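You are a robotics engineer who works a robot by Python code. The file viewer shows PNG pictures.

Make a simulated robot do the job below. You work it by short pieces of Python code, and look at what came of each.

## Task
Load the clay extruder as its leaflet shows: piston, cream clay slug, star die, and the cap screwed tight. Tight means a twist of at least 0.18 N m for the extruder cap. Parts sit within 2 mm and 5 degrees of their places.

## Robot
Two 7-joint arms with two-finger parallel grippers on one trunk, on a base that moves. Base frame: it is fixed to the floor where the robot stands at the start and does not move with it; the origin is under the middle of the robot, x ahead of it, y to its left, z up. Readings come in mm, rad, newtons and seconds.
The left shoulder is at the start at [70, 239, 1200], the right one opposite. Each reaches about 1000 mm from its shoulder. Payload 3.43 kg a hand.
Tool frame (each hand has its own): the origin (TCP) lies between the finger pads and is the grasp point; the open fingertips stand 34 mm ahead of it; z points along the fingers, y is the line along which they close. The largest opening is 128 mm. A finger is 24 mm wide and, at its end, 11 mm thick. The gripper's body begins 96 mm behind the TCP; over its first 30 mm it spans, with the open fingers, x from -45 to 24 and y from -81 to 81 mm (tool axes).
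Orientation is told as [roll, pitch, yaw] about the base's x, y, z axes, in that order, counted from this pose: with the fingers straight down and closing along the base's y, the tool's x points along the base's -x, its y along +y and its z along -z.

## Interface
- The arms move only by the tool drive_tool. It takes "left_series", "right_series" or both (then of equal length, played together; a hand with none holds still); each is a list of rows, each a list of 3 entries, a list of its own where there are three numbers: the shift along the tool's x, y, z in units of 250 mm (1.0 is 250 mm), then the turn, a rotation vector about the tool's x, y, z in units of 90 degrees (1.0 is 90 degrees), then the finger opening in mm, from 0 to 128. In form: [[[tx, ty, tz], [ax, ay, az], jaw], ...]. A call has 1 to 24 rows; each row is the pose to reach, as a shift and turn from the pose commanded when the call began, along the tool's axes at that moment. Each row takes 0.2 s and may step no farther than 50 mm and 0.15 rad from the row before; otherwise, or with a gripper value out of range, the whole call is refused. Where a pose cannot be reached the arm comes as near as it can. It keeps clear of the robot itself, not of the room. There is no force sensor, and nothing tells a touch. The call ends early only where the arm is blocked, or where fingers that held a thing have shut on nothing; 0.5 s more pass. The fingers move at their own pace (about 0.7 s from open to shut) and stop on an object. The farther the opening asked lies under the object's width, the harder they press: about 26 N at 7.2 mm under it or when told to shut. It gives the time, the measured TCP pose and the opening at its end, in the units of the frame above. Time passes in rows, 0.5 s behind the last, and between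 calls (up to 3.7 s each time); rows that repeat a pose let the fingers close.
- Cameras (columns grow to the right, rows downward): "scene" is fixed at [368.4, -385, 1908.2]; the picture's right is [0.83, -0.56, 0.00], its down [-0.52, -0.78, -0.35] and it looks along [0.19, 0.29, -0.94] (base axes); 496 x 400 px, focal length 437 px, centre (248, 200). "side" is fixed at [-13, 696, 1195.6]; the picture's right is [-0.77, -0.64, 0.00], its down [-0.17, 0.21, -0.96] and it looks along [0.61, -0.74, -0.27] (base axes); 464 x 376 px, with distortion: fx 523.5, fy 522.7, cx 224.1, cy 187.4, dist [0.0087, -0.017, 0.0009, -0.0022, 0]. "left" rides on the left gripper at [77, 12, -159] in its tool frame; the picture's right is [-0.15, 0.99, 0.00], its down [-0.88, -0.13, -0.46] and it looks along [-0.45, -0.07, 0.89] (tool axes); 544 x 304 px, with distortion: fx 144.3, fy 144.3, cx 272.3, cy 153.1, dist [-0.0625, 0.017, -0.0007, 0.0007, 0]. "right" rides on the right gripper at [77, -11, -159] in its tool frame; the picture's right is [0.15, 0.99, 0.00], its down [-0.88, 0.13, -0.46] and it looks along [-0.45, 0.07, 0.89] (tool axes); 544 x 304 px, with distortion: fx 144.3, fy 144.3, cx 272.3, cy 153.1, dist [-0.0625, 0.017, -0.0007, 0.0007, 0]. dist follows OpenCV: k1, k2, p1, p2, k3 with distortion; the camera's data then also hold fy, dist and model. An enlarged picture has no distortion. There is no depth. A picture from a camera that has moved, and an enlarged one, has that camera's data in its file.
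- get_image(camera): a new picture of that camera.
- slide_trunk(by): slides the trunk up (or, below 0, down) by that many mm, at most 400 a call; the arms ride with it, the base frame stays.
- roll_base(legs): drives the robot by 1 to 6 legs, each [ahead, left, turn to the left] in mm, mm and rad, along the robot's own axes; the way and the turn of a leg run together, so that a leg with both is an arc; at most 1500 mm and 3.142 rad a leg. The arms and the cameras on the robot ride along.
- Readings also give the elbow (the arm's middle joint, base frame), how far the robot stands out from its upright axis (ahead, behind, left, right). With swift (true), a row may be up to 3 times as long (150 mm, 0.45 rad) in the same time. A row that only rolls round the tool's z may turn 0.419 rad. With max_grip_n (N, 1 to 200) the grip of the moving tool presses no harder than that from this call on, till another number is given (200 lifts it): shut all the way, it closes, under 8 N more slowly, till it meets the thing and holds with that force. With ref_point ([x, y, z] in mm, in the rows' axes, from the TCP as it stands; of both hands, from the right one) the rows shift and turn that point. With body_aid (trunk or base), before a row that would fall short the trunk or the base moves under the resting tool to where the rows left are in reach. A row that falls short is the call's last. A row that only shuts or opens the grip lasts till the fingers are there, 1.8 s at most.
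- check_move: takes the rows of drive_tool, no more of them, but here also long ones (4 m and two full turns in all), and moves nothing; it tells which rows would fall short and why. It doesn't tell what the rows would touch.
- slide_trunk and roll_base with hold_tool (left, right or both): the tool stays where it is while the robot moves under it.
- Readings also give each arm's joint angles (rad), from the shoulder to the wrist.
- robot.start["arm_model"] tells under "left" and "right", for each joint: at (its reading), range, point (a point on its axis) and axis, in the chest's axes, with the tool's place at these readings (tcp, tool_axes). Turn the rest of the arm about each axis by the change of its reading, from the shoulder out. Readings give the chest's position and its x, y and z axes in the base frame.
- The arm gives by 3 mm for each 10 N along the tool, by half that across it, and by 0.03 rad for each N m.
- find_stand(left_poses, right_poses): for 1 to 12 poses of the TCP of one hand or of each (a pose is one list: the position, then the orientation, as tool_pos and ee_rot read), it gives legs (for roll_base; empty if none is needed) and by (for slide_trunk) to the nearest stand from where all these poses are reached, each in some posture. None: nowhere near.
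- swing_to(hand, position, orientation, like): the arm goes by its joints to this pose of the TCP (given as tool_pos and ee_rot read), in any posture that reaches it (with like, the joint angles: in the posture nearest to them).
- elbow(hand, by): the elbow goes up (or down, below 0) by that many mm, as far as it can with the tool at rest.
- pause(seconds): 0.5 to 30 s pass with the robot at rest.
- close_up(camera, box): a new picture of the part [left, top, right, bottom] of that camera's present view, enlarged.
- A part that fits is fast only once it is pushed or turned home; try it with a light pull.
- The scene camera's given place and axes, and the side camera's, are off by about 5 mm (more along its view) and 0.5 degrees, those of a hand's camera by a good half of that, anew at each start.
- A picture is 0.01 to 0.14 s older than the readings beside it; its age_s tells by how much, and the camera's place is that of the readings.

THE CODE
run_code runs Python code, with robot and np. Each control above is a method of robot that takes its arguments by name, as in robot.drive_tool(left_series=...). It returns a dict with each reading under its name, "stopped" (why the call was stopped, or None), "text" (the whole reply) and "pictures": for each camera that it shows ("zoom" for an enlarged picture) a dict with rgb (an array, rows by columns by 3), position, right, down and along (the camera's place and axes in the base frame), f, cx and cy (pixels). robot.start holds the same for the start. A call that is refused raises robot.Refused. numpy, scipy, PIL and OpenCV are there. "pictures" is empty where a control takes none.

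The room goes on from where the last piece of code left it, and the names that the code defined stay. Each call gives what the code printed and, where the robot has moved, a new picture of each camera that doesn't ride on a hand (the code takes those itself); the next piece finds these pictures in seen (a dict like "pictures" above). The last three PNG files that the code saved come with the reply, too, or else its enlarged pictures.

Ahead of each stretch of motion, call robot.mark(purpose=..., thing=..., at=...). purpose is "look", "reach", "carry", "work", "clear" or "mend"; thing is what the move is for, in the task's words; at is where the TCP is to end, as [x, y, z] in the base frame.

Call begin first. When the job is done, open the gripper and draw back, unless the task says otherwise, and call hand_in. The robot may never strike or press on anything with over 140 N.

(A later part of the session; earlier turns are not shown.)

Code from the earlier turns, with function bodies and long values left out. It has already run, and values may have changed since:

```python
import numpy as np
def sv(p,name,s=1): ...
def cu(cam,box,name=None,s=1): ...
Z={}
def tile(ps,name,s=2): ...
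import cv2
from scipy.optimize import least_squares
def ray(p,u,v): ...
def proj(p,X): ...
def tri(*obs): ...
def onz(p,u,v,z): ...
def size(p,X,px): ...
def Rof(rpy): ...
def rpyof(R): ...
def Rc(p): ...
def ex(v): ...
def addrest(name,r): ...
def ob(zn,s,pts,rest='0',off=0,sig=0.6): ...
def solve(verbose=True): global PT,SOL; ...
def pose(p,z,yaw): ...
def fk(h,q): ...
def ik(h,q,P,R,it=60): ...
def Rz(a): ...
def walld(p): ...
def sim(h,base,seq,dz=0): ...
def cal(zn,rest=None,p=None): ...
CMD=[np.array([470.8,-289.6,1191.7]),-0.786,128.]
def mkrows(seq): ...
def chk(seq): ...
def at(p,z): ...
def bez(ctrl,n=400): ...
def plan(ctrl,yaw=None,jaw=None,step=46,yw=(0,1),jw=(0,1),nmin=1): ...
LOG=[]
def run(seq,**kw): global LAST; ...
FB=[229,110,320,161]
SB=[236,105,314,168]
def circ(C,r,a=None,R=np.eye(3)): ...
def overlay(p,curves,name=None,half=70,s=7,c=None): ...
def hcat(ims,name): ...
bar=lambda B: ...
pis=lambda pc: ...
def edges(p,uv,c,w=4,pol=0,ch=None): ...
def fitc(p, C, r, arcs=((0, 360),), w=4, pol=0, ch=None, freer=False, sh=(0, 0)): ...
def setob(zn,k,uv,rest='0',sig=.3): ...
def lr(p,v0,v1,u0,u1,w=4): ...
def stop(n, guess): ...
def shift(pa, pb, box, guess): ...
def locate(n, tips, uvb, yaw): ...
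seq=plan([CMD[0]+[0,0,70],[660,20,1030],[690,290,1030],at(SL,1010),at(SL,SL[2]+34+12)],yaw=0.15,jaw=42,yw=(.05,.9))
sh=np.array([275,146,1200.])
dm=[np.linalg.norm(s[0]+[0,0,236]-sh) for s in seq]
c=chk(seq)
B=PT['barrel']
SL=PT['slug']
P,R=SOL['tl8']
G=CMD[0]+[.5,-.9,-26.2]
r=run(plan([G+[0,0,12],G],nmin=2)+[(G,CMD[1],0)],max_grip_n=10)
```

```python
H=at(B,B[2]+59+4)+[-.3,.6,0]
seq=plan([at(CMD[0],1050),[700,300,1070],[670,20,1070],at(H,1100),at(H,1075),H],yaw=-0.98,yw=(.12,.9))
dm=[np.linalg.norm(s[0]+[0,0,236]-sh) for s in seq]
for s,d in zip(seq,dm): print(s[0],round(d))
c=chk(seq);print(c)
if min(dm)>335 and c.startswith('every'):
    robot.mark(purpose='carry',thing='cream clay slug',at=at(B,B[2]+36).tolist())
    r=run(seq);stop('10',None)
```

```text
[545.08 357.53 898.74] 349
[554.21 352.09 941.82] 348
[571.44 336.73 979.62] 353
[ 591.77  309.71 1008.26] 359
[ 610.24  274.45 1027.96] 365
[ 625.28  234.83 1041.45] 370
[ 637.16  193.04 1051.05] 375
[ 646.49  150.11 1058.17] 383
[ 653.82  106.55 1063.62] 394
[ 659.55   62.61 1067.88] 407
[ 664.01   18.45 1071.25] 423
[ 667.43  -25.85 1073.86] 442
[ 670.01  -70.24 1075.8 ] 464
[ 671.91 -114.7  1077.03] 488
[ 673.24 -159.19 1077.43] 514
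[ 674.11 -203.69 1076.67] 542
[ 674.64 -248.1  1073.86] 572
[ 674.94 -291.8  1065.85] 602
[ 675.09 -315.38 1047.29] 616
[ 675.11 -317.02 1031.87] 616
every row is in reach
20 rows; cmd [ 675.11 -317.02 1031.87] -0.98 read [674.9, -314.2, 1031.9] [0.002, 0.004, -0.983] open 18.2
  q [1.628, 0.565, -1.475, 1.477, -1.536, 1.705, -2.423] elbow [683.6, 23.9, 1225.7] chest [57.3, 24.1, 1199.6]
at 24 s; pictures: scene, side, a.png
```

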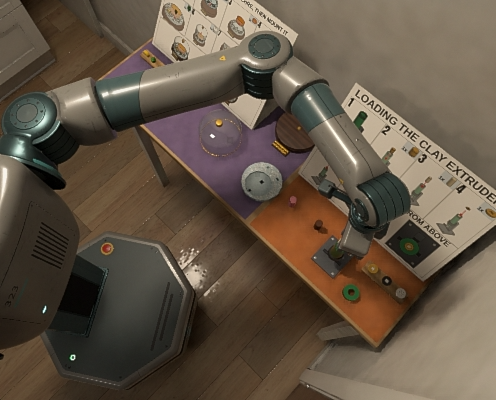

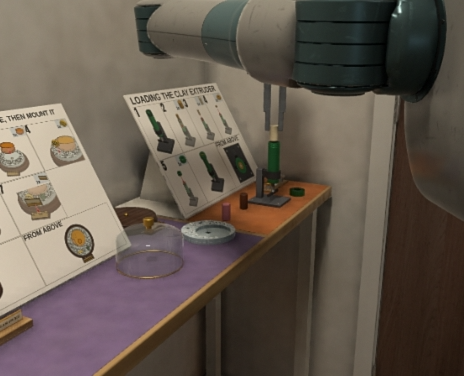

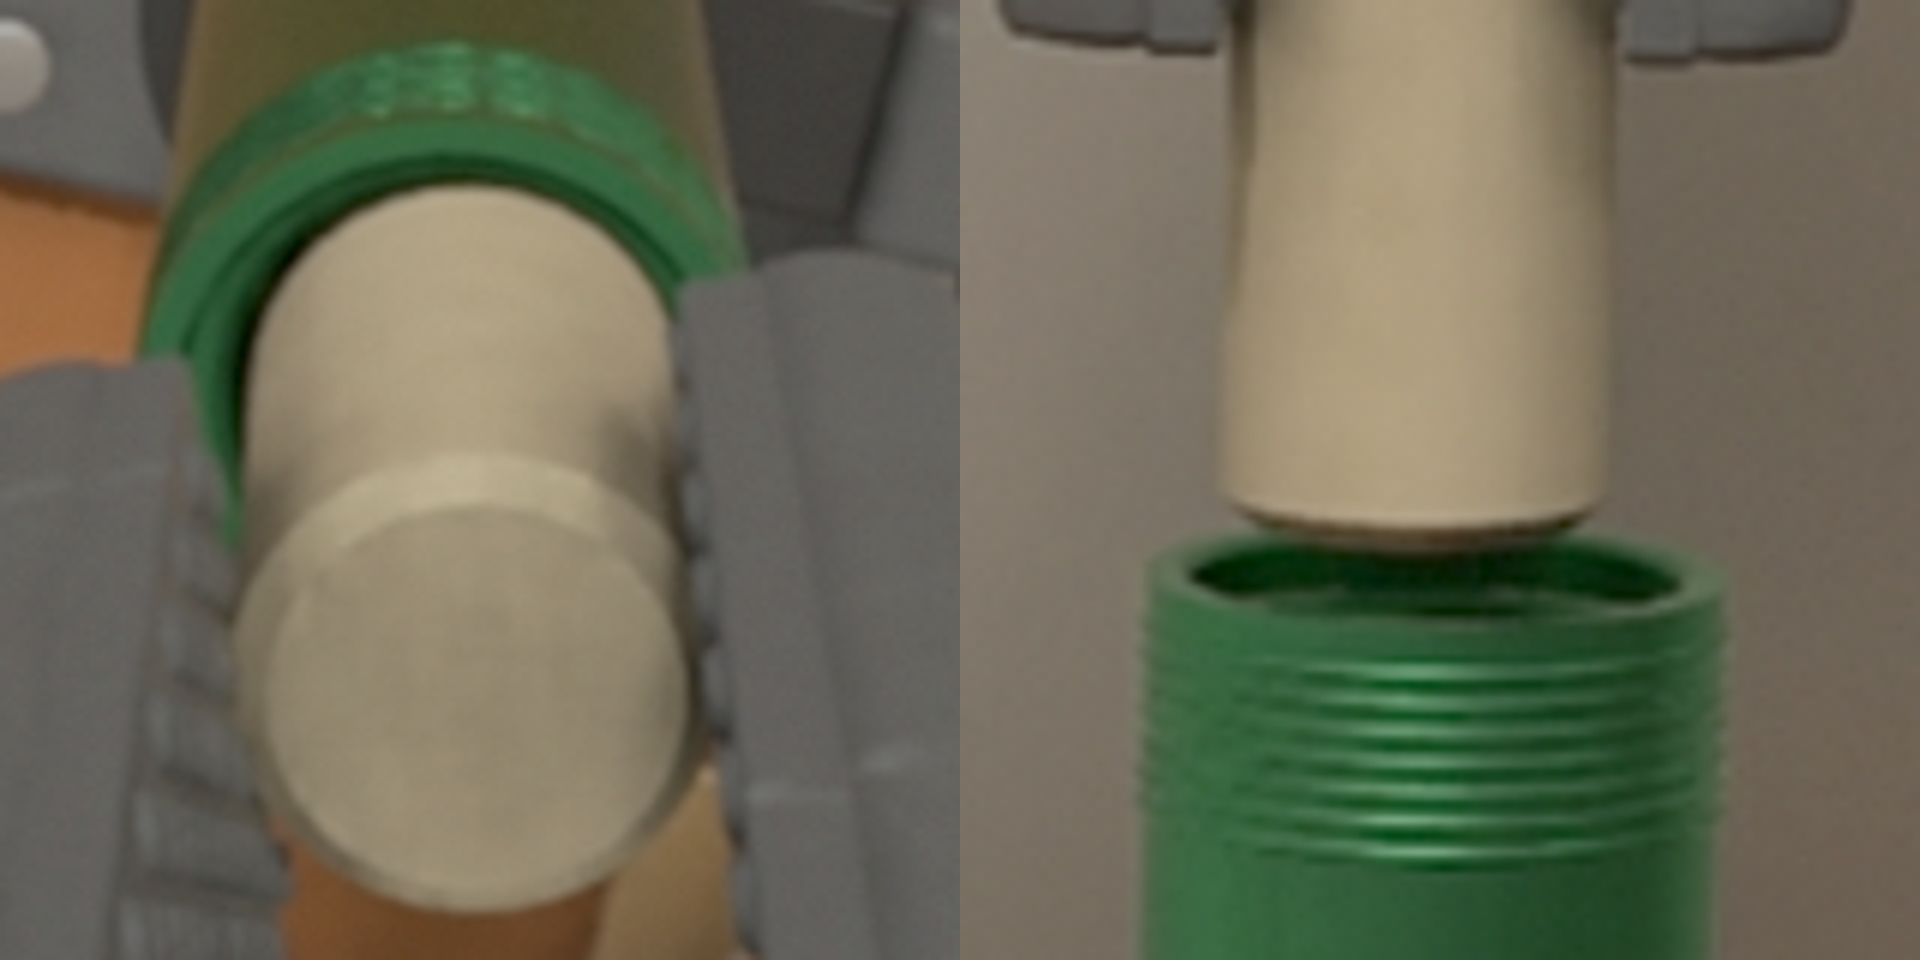

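```python
def campic(n,P,R):
    m=SOL['ml'];p=dict(Z['l_'+n]);Rr=R@m[1];p.update(position=P+R@m[0],right=Rr[:,0],down=Rr[:,1],along=Rr[:,2]);return p
def sidepx(u,v): return np.array([167+(u-960)/8,150+v/8])
def handpx(u,v): return np.array([182+u/6,75+v/6])
pp=cal('l_10');top=proj(pp,circ(B,12.3));top=top[np.argmin(top[:,1])]
f10=fitc(pp,B,12.35,((35,170),),pol=1,w=2.5,sh=(handpx(452,153)[0]-proj(pp,B)[0,0],handpx(452,153)[1]-top[1]));print(f10)
P10,R10,e=locate('10',sidepx(1422,59),f10[0],-.981);print(P10-B,e)
pp=campic('10',P10,R10)
c0=P10-[0,0,57.5]
f1=fitc(pp,c0,9.45,((35,150),),pol=-1,w=5);fb=fitc(cal('si_10'),c0,9.45,((200,340),),pol=-1);print(f1,fb,lr(Z['si_10'],200,209,199.5,248))
X,e=tri((pp,*f1[0]),(cal('si_10'),lr(Z['si_10'],200,209,199.5,248)[1]-.2,fb[0][1]));print('slug low ring - barrel',X-B,e,'in tool',R10.T@(X-P10))
hcat([overlay(pp,[circ(B,14.5),circ(B,12.35),circ(X,9.45),circ(X+[0,0,34],9.45)],half=80,s=6),overlay(cal('si_10'),[circ(B,14.5),circ(B,12.3),circ(X,9.45),circ(X+[0,0,34],9.45)],half=80,s=6)],'b.png')
```

```text
(array([256.32, 143.9 ]), np.float64(12.350010658758146), 0.466695841593379, array([-1.51, -0.95]))
[ 0.19  2.38 62.39] [ 0.14 -0.02 -0.2   0.01]
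(array([259.67, 140.28]), np.float64(9.450001953549663), 0.13434159679261592, array([-1.19, -2.34])) (array([223.8 , 211.54]), np.float64(9.44999998357533), 0.09106943452416447, array([0.57, 0.29])) ([np.float64(200.1), np.float64(247.5)], np.float64(223.8), np.float64(47.400000000000006))
slug low ring - barrel [-0.36  2.86  4.91] [0.03, 0.03] in tool [ 0.54 -0.19 57.48]
at 24 s; pictures: b.png
```

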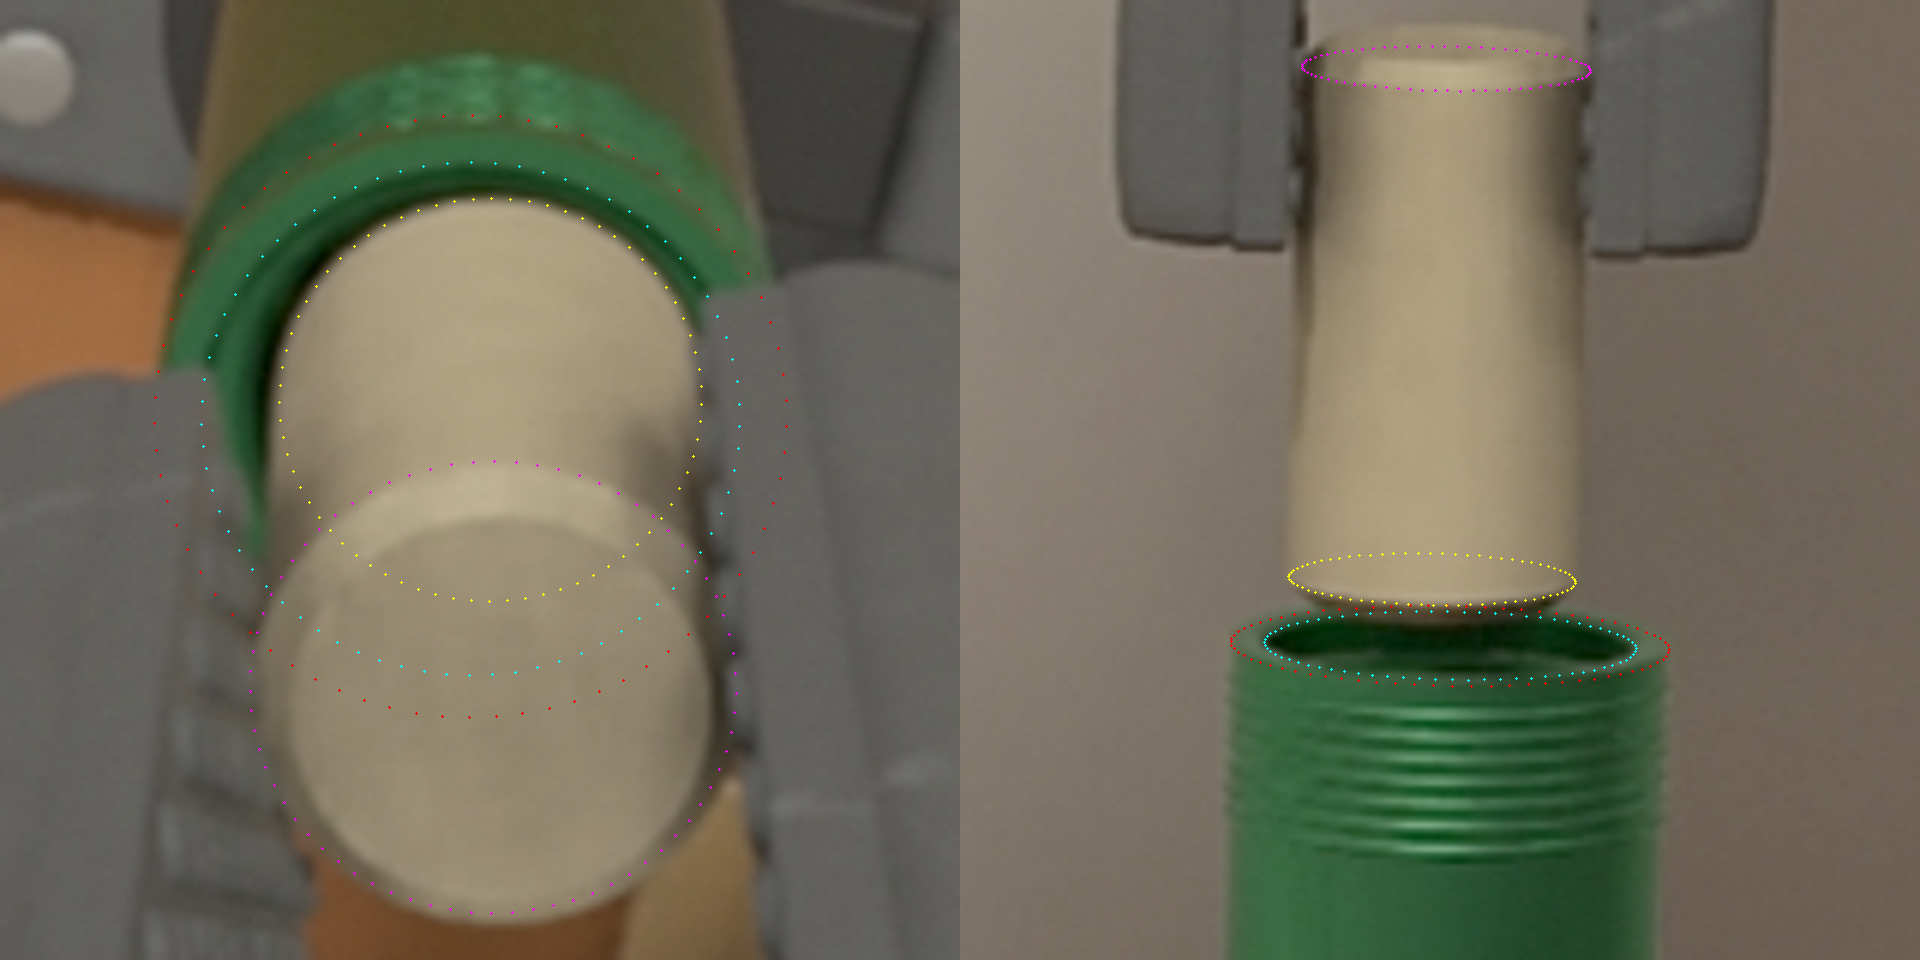

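```python
SLX=X-P10
c=CMD[0].copy()
r=run([(c+[.1,-2.9,-2],CMD[1],0),(c+[.1,-2.9,-6.5],CMD[1],0)])
stop('11',None)
d=(shift(Z['si_10'],Z['si_11'],(166,130,198,162),(2,16))+shift(Z['si_10'],Z['si_11'],(252,130,285,164),(2,16)))/2
f11=fitc(campic('11',P10+[.1,-2.9,-6.3],R10),B,12.35,((40,170),),pol=1,w=3.5);print(d,f11)
P11,R11,e=locate('11',sidepx(1422,59)+d,f11[0],-.981);print(P11-B,e,'moved',P11-P10,'slug off',P11+SLX-B)
```

```text
2 rows; cmd [ 675.21 -319.92 1025.37] -0.98 read [675.2, -319.5, 1025.8] [0.001, 0.004, -0.983] open 18.2
  q [1.621, 0.557, -1.477, 1.463, -1.543, 1.696, -2.428] elbow [681.6, 21.2, 1222.0] chest [57.3, 23.9, 1199.6]
[ 5.81 13.98] (array([261.94, 140.14]), np.float64(12.350002479835684), 0.6633612756393655, array([ 1.22, -2.1 ]))
[ 0.06 -1.2  56.41] [ 0.66 -0.11 -0.99  0.02] moved [-0.14 -3.58 -5.99] slug off [-0.49 -0.71 -1.08]
at 25 s; pictures: scene, side, a.png
```

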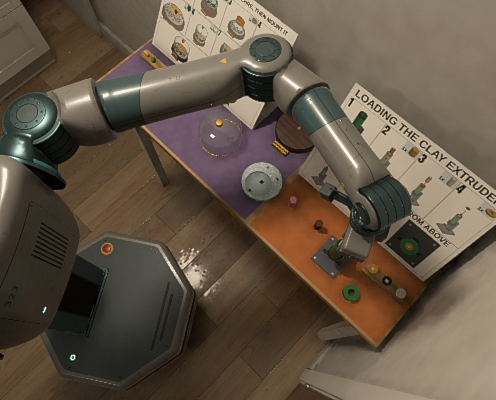

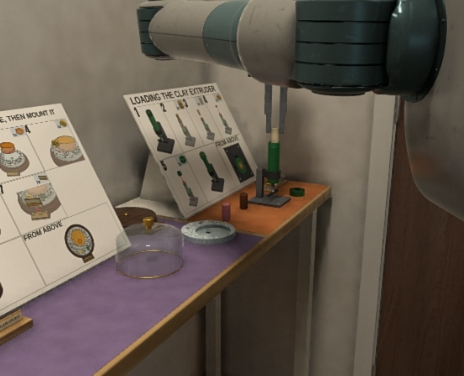

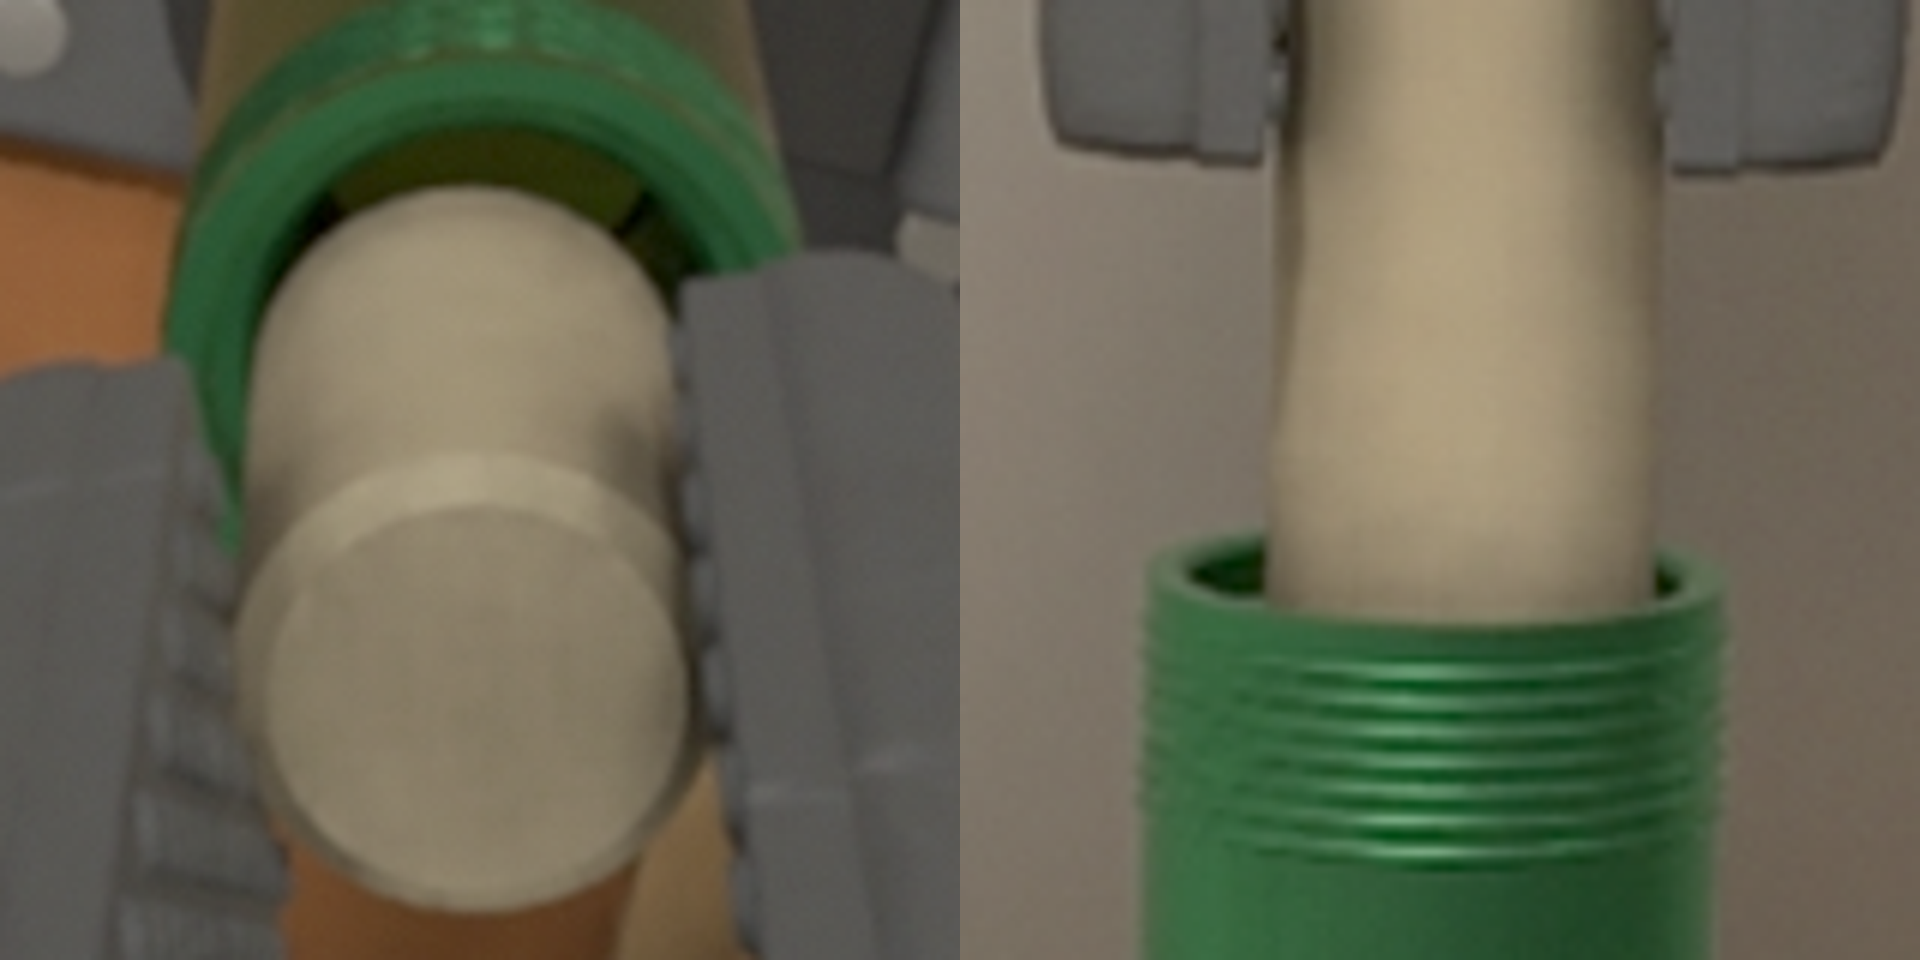

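```python
def locate(n,tips,uvb,yaw,Bp=None,tilt=(0,.003)):
    Bp=B if Bp is None else Bp
    R=Rof([tilt[0],tilt[1],yaw]);m=SOL['ml'];p=Z['l_'+n];ps=cal('si_'+n)
    def f(P):
        c=(R@m[1]).T@(Bp-P-R@m[0])
        return np.r_[c[0]/c[2]*p['f']+p['cx']-uvb[0],c[1]/c[2]*p['f']+p['cy']-uvb[1],proj(ps,P+R@[11.7,0,34])[0]-tips]
    s=least_squares(f,at(Bp,Bp[2]+40));return s.x,R,s.fun
f11=fitc(campic('11',P10+[.1,-4.8,-6],R10),B-[0,0,4],10.4,((40,160),),pol=1,w=3);print(f11)
P11,R11,e=locate('11',sidepx(1422,59)+d,f11[0],-.981,B-[0,0,4]);print(P11-B,e,'moved',P11-P10,'slug off',P11+SLX-B,'err',P11-CMD[0])
overlay(campic('11',P11,R11),[circ(B,14.5),circ(B,12.35),circ(B-[0,0,4],10.4),circ(P11+SLX,9.45)],'a.png',half=80,s=6)
for c,y,r in LOG: print(c,np.array(r['left_tool_pos'])-c,r['clock'])
```

```text
(array([262.98, 132.16]), np.float64(10.400003647209768), 0.4451280612404275, array([-0.69,  1.23]))
[ 0.3  -2.09 56.27] [ 0.15 -0.03 -0.22  0.  ] moved [ 0.1  -4.47 -6.12] slug off [-0.25 -1.6  -1.21] err [ 0.5   0.21 -0.23]
[ 603.37 -161.59  892.  ] [-1.47  3.09  1.5 ] 5.4
[ 604.01 -161.48  867.13] [1.59 0.88 0.77] 7.8
[ 674.47 -317.19 1020.66] [ 1.23 -1.61 -2.06] 10.2
[ 673.82 -315.79 1015.66] [ 0.78 -1.81 -1.06] 11.0
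[ 673.02 -315.49 1005.66] [ 1.28 -0.71  0.14] 12.0
[ 673.02 -315.49 1005.66] [ 1.38 -0.21 -1.66] 12.5
[543.48 358.9  902.73] [-1.08  2.3   0.17] 17.0
[543.98 358.   876.53] [-0.28  2.4   2.27] 19.5
[ 675.11 -317.02 1031.87] [-0.21  2.82  0.03] 24.1
[ 675.21 -319.92 1025.37] [-0.01  0.42  0.43] 25.0
at 25 s; pictures: a.png
```

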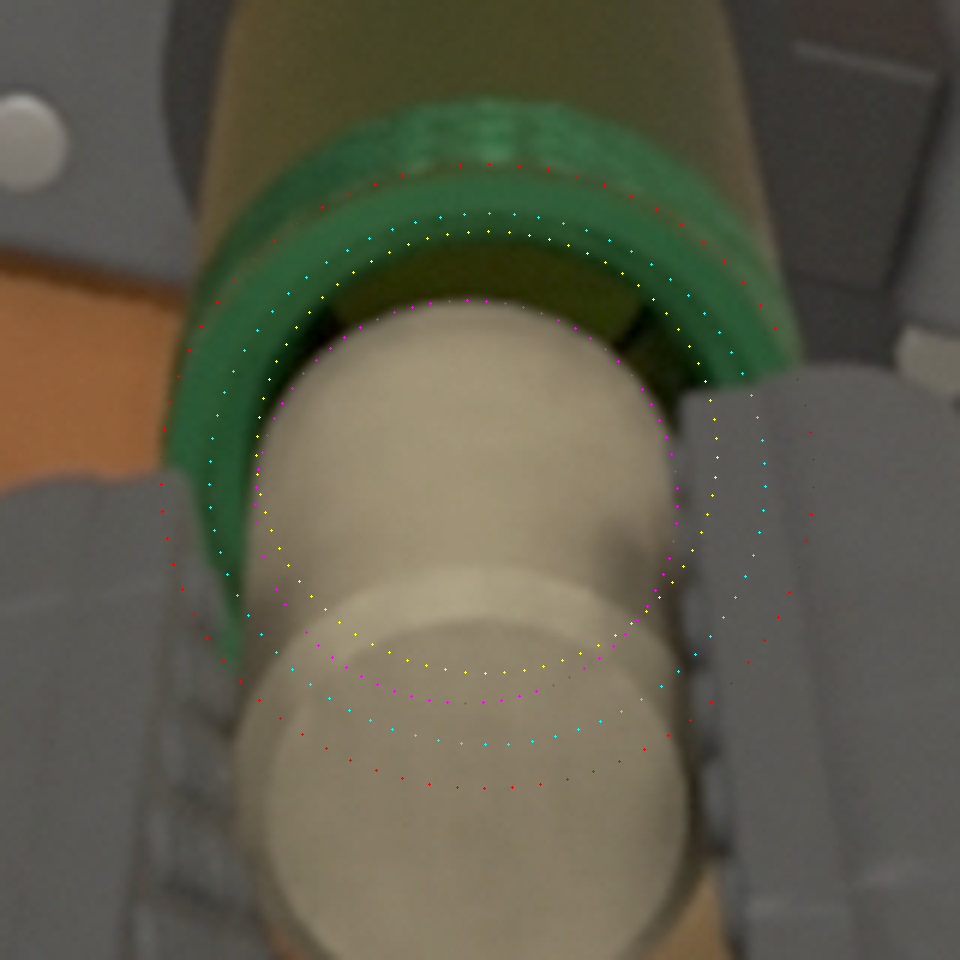

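```python
c=CMD[0]+[.25,1.65,0]
r=run([(c+[0,0,-z],CMD[1],0) for z in(1,4,11,20)])
stop('12',None)
d=(shift(Z['si_10'],Z['si_12'],(166,130,198,156),(2,66))+shift(Z['si_10'],Z['si_12'],(252,130,285,157),(2,66)))/2
f12=fitc(campic('12',P11+[.25,1.65,-20],R10),B,12.35,((45,165),),pol=1,w=3.5);print(d,f12)
P12,R12,e=locate('12',sidepx(1422,59)+d,f12[0],-.981);print(P12-B,e,'moved',P12-P11,'slug off',P12+SLX-B,'err',P12-CMD[0])
```

```text
4 rows; cmd [ 675.46 -318.27 1005.37] -0.98 read [675.8, -318.2, 1006.7] [0.002, 0.005, -0.983] open 18.2
  q [1.597, 0.564, -1.485, 1.475, -1.56, 1.674, -2.424] elbow [685.0, 19.4, 1212.5] chest [57.4, 23.9, 1199.6]
[ 1.19 60.08] (array([260.05, 168.25]), np.float64(12.349998690134388), 0.23617075959913345, array([ 0.09, -0.55]))
[ 0.27  0.09 38.2 ] [-0.03  0.    0.05 -0.  ] moved [ -0.02   2.18 -18.07] slug off [ -0.28   0.57 -19.28] err [0.22 0.74 1.7 ]
at 26 s; pictures: scene, side, a.png
```

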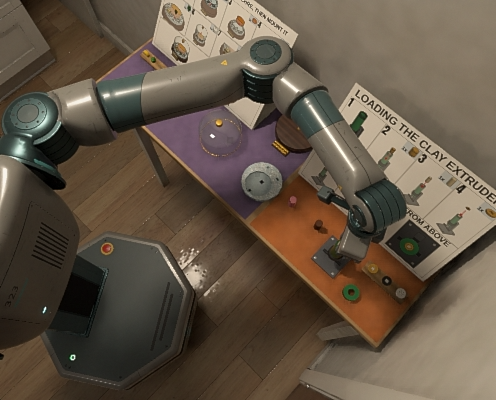

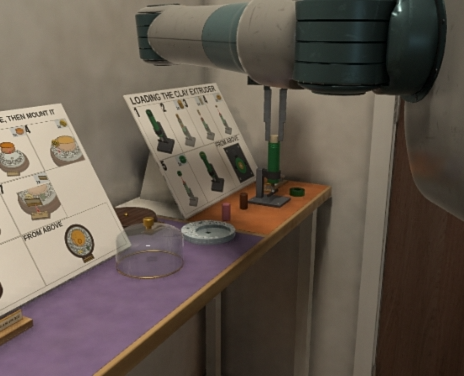

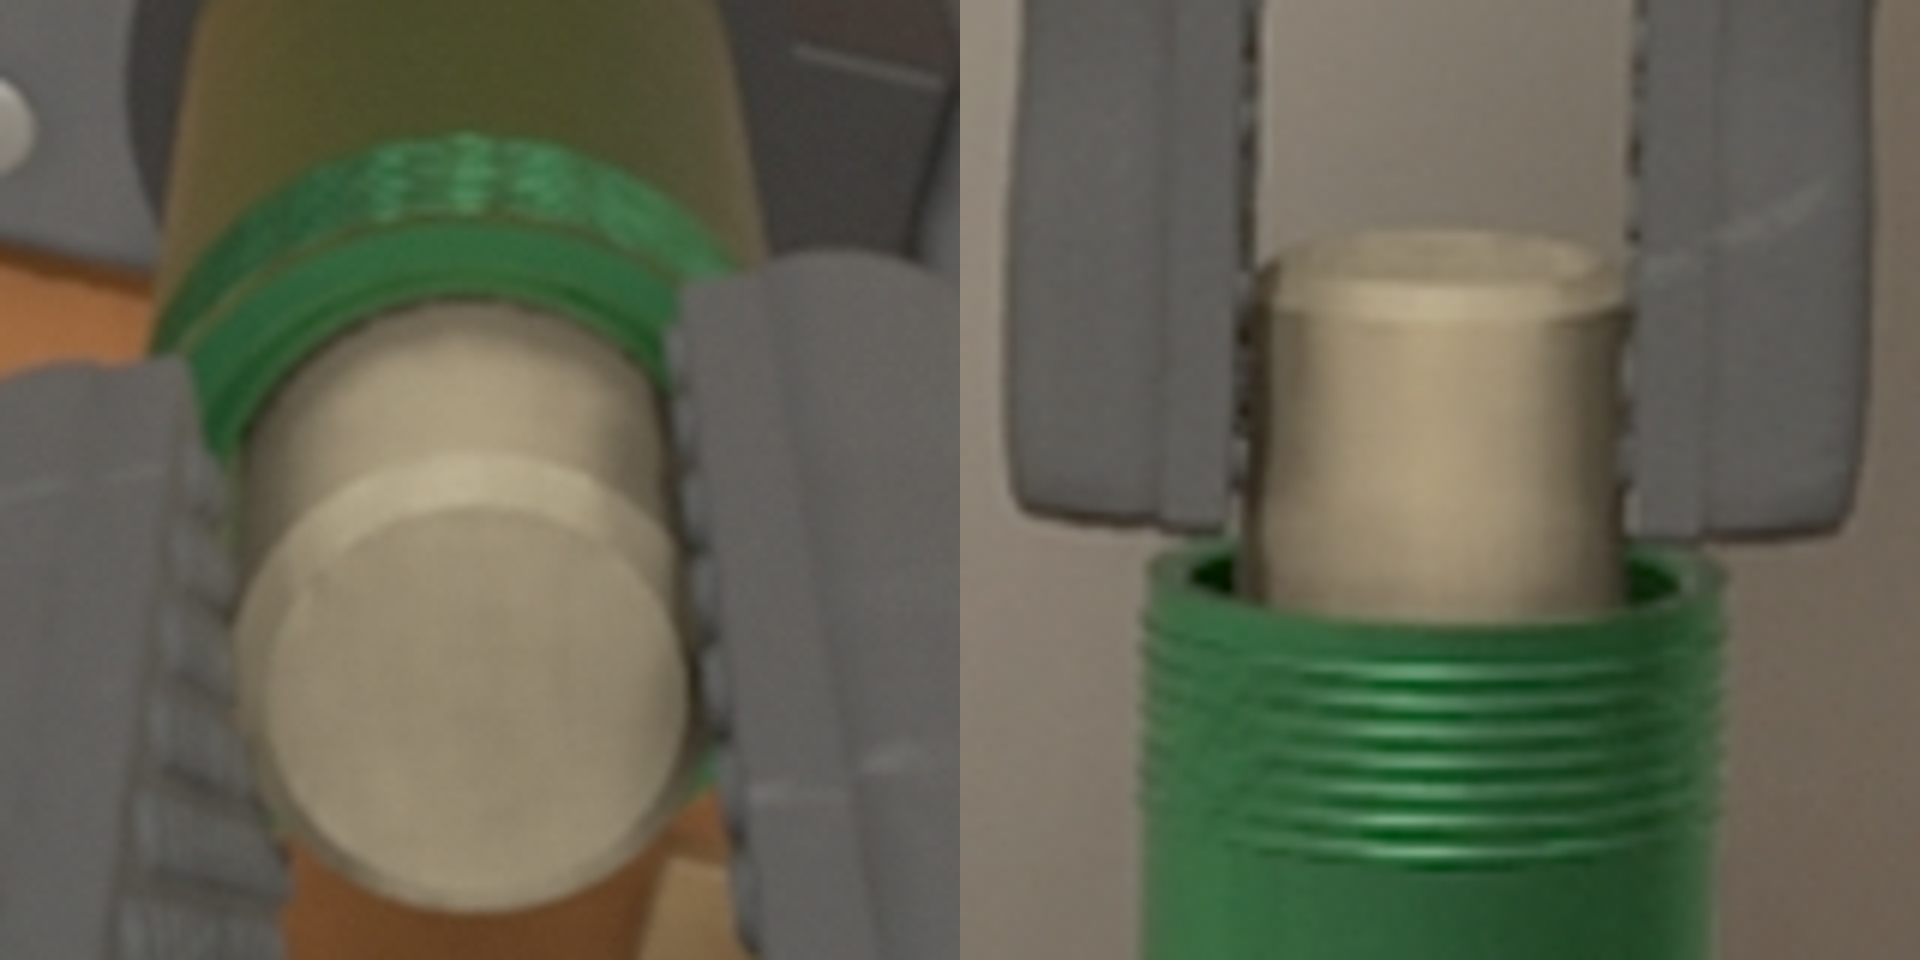

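```python
q=cu('side',SB);print('creep',shift(Z['si_12'],q,(168,190,198,216),(0,0)))
robot.mark(purpose='clear',thing='cream clay slug',at=CMD[0].tolist())
r=run([(CMD[0],CMD[1],38)])
stop('13',None)
d13=(shift(Z['si_12'],Z['si_13'],(168,190,198,218),(-24,3))+shift(Z['si_12'],Z['si_13'],(254,190,285,219),(24,3)))/2
f13=fitc(campic('13',P12+[0,0,-d13[1]/2.5],R10),B,14.5,((180,360),),w=5);print(d13,f13)
P13,R13,e=locate('13',sidepx(1422,59)+d+d13,f13[0],-.981);print(P13-B,e,'moved',P13-P12,'err',P13-CMD[0])
overlay(campic('13',P13,R13),[circ(B,14.5),circ(B,12.35),circ(B-[0,0,4],10.4),circ(B-[0,0,4],7.95)],'b.png',half=80,s=6)
```

```text
creep [-0.  0.]
1 rows; cmd [ 675.46 -318.27 1005.37] -0.98 read [675.6, -317.0, 1007.1] [0.002, 0.005, -0.983] open 38.2
  q [1.595, 0.564, -1.485, 1.475, -1.56, 1.674, -2.424] elbow [684.0, 22.1, 1213.2] chest [57.3, 23.9, 1199.6]
[-0.41  2.49] (array([259.09, 170.27]), np.float64(14.499980720528564), 0.18794436564696698, array([-0.95,  0.57]))
[ 0.39  0.31 37.22] [ 0.12 -0.02 -0.19  0.01] moved [ 0.12  0.22 -0.98] err [0.34 0.96 0.72]
at 27 s; pictures: scene, side, a.png, b.png
```

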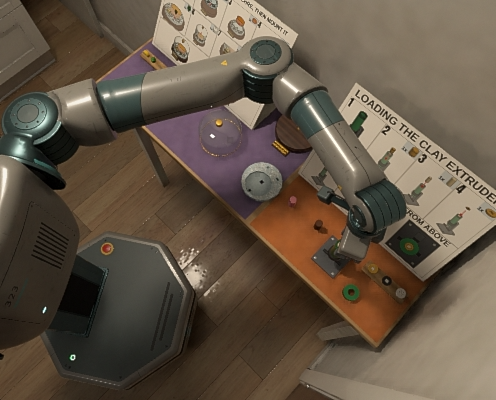

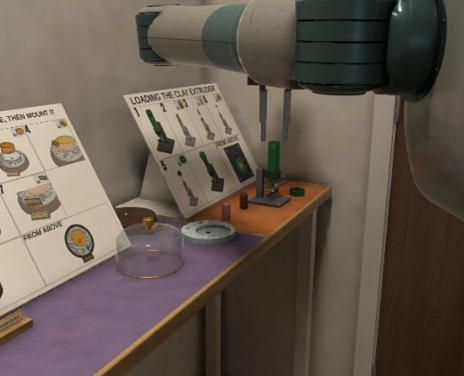

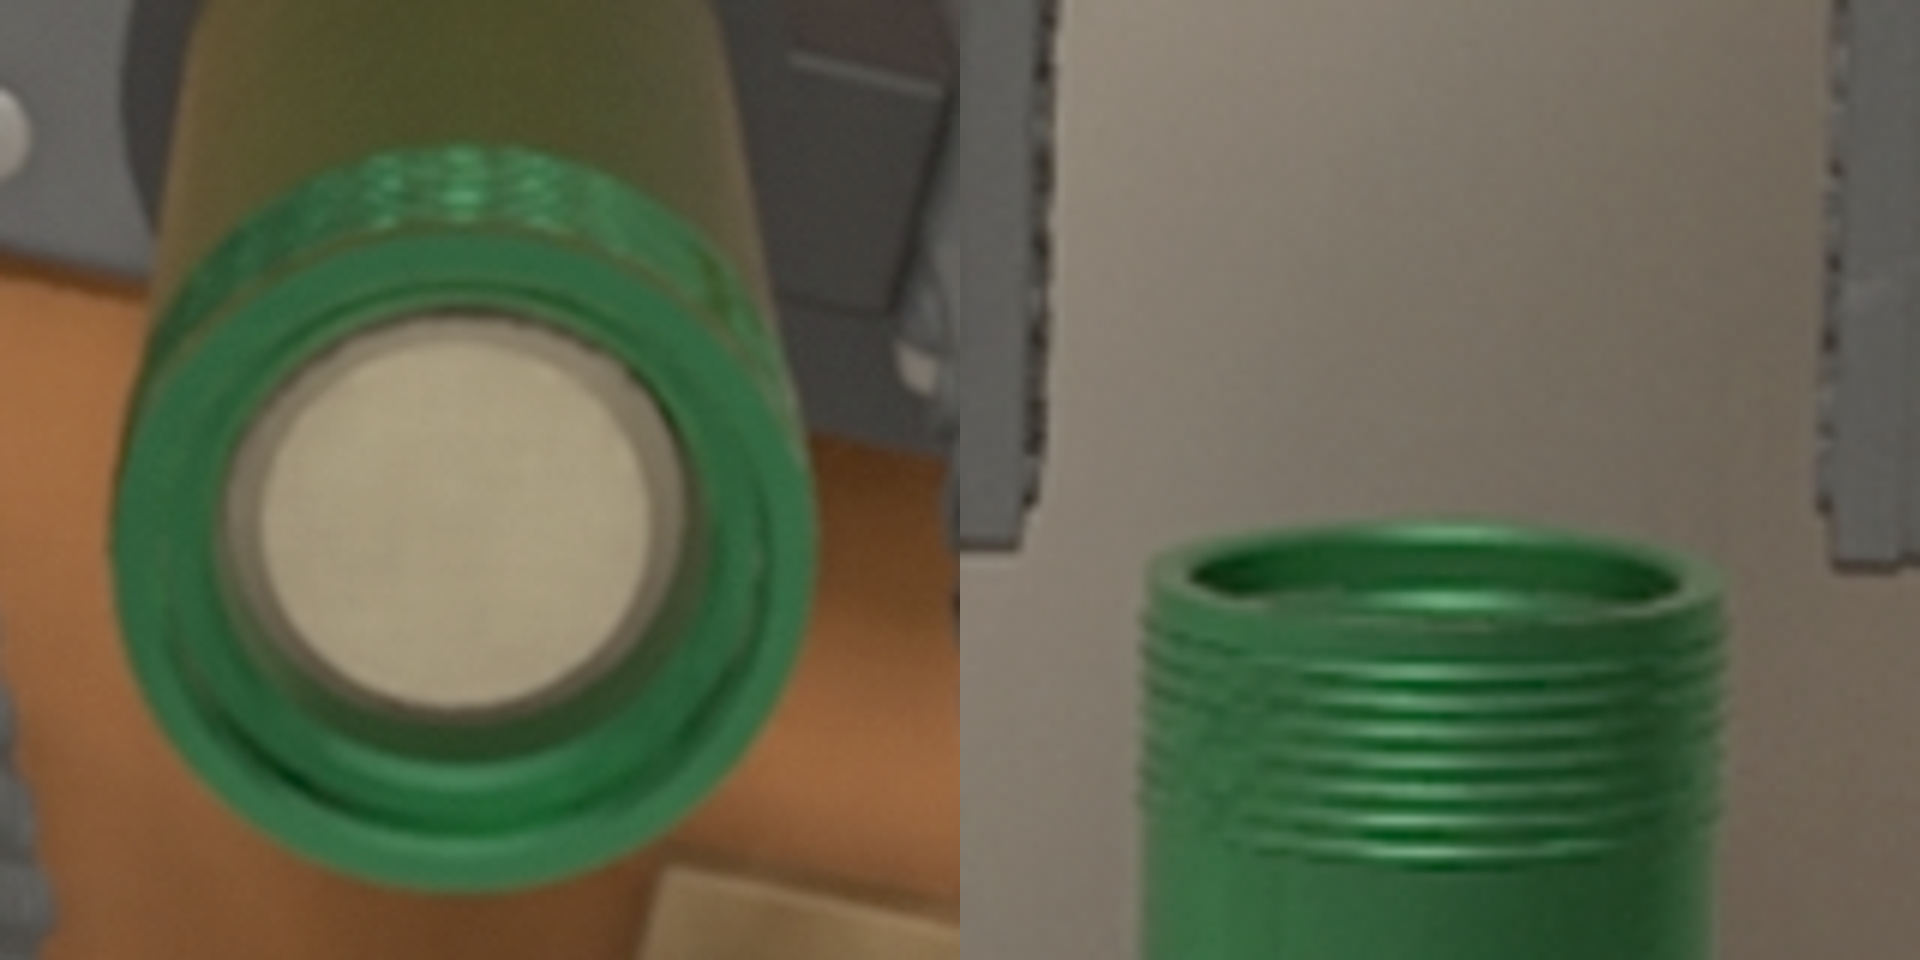

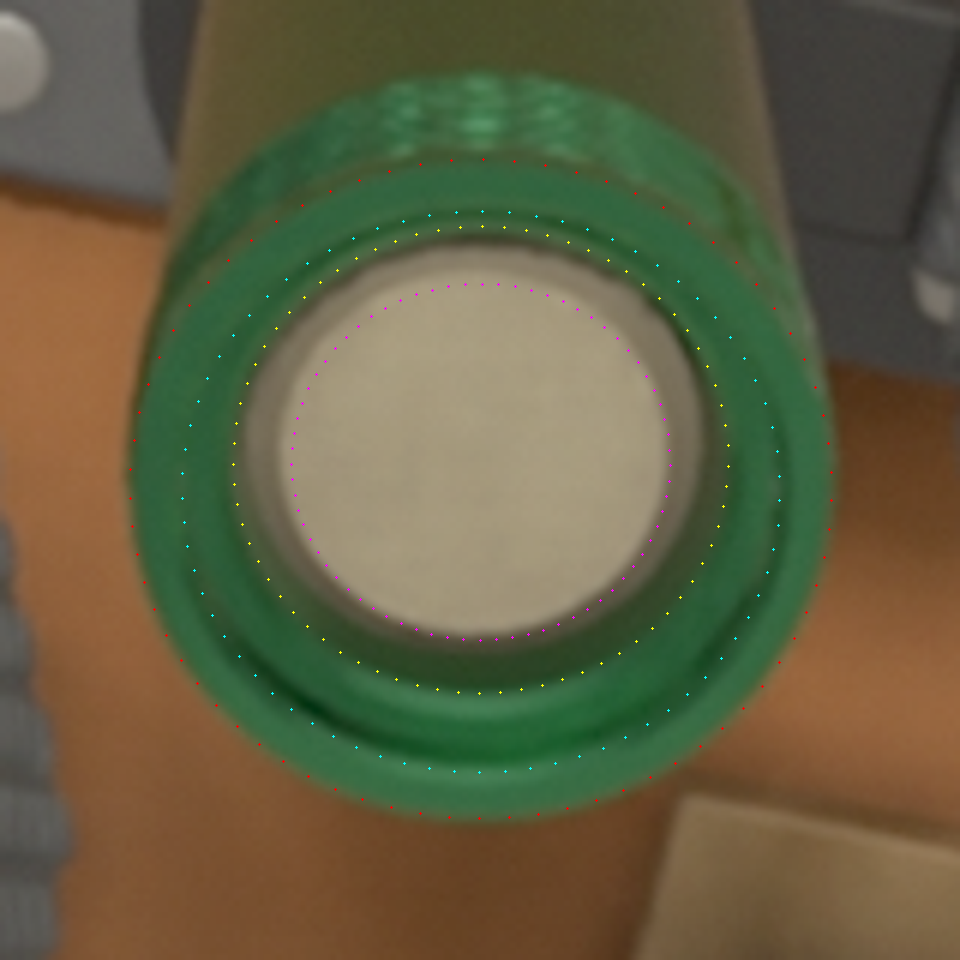

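```python
Hm,_=cv2.findHomography(np.array([(499,181),(796,429),(529,657),(252,418)],float),np.array([PT[k][:2] for k in('b1','b4','b3','b2')]))
def starang(t):
    t=np.array(t)[:,:2];t=t-t.mean(0);return np.degrees(np.angle(np.exp(5j*np.arctan2(t[:,1],t[:,0])).sum())/5)
tips=cv2.perspectiveTransform(np.array([[(476,418),(517,440),(515,479),(473,477),(449,443)]],float),Hm)[0]
print('leaflet star',starang(tips),tips.mean(0),'die now',starang([onz(cal('sc_cap'),u/2,v/2,PT['die'][2]) for u,v in[(647,164),(684,181),(681,222),(643,228),(619,194)]]))
D=PT['die']
DB=[240,160,310,217]
Z['si_d']=cu('side',DB)
hcat([overlay(cal('si_d'),[circ(D,11.85),circ(D-[0,0,3.5],11.85)],half=48,s=10),overlay(cal('si_d'),[],half=48,s=10,c=proj(cal('si_d'),D)[0])],'a.png')
```

```text
leaflet star -7.5095176426893335 [ 675.43 -317.64] die now -5.883729670079483
at 27 s; pictures: a.png
```

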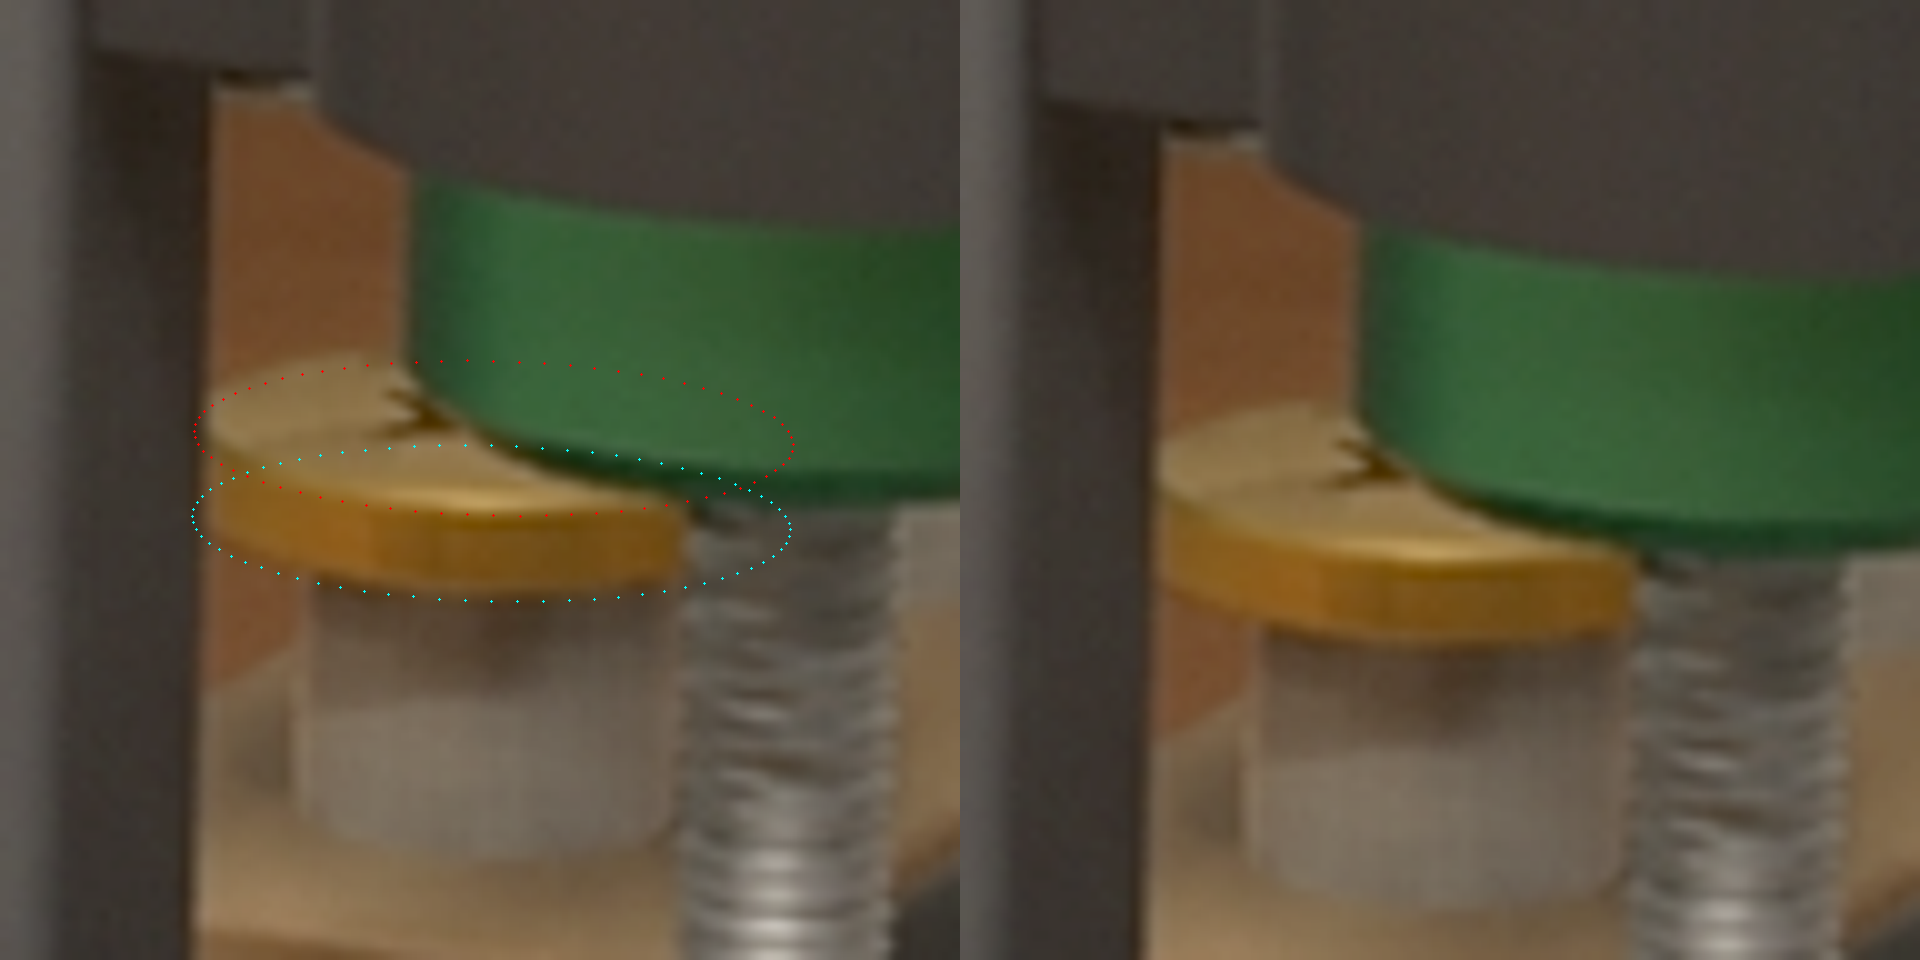

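```python
setob('si_die','die',None);setob('si_d','die',proj(cal('si_d'),D)[0]+[0,-1.6],'0',.4)
solve();B=PT['barrel'];D=PT['die']
G=at(D,D[2]+34-2.2)+[-.4,-.3,0]
seq=plan([CMD[0]+[10,-12,25],at(G,1050),at(G,960),G+[0,0,2]],yaw=-0.96)+[(G,-0.96,38)]
for s in seq: print(s[0],round(np.linalg.norm(s[0][:2]-B[:2])))
c=chk(seq);print(c)
if c.startswith('every'):
    robot.mark(purpose='reach',thing='star die',at=G.tolist())
    r=run(seq);addrest('14',r)
    Z['l_14']=cu('left',FB,'a.png',3);Z['si_14']=cu('side',DB)
    overlay(cal('si_14'),[],'b.png',half=64,s=10,c=(240,160))
    print(proj(cal('si_14'),D))
```

```text
rms 0.5401260743646318 fin [-0.3   0.78  0.  ]
 big l_fin0 mp1 [-2.31 -0.75]
sc [  3.96  -0.78  -8.85 -13.99   3.67  -2.78] [1.48 1.31 1.18 1.23 1.42 1.04]
si [-3.13 -0.89 -4.21 -2.36  0.11 -2.09] [1.19 1.1  1.27 0.97 1.13 1.18]
l [-0.7   1.32 -0.53 -3.6   2.96  4.53] [0.27 0.38 0.56 1.43 1.26 1.04]
r [-0.2  -2.44  2.08 -5.49  5.92  0.22] [0.52 0.55 0.64 2.29 2.17 1.46]
l0 [ 0.1  -0.38 -0.4  -1.15  0.79 -0.45] [0.47 0.47 0.43 1.08 1.22 0.94]
l1 [-0.07  0.62 -0.03  1.44 -2.15  1.35] [0.55 0.55 0.53 1.22 1.41 1.03]
l2 [ 0.07 -0.79 -0.95 -0.27 -0.03 -0.19] [0.41 0.4  0.41 1.48 1.44 1.38]
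l4 [ 0.16  0.34  0.41  0.93  2.11 -1.4 ] [0.43 0.41 0.4  1.24 1.45 1.54]
l7 [-0.66  0.21  0.12 -2.38 -1.61  0.58] [0.43 0.41 0.4  1.41 1.3  1.36]
l8 [ 0.14 -0.43  0.28 -0.13  0.1   0.  ] [0.57 0.64 0.51 1.45 1.48 1.45]
r0 [ 0.01  0.37  0.34  0.59 -0.75  1.09] [0.64 0.61 0.64 1.44 1.5  1.4 ]
barrel [ 675.45 -317.61  968.88] [0.43 0.42 0.65]
pis [ 604.69 -161.5   841.18] [0.43 0.41 0.66]
slug [543.34 359.58 856.48] [0.59 0.64 0.7 ]
die [ 743.38 -396.9   841.15] [0.59 0.54 0.74]
cap [ 664.67 -412.34  833.37] [0.56 0.53 0.75]
mo1 [ 555.88 -126.51  819.27] [0.43 0.41 0.67]
[ 685.61 -330.24 1017.72] 16
[ 711.28 -360.25 1020.84] 56
[ 731.11 -383.36  995.64] 86
[ 739.77 -393.46  957.64] 99
[ 742.56 -396.71  917.43] 104
[ 742.97 -397.18  889.12] 104
[ 742.98 -397.2   874.95] 104
[ 742.98 -397.2   872.95] 104
every row is in reach
8 rows; cmd [ 742.98 -397.2   872.95] -0.96 read [741.0, -396.7, 873.6] [0.005, 0.001, -0.963] open 38.2
  q [1.438, 0.316, -1.539, 0.89, -1.667, 1.484, -2.744] elbow [634.5, -73.9, 1143.3] chest [56.1, 23.7, 1198.7]
[[188.68 150.45]]
at 29 s; pictures: scene, side, a.png, b.png
```

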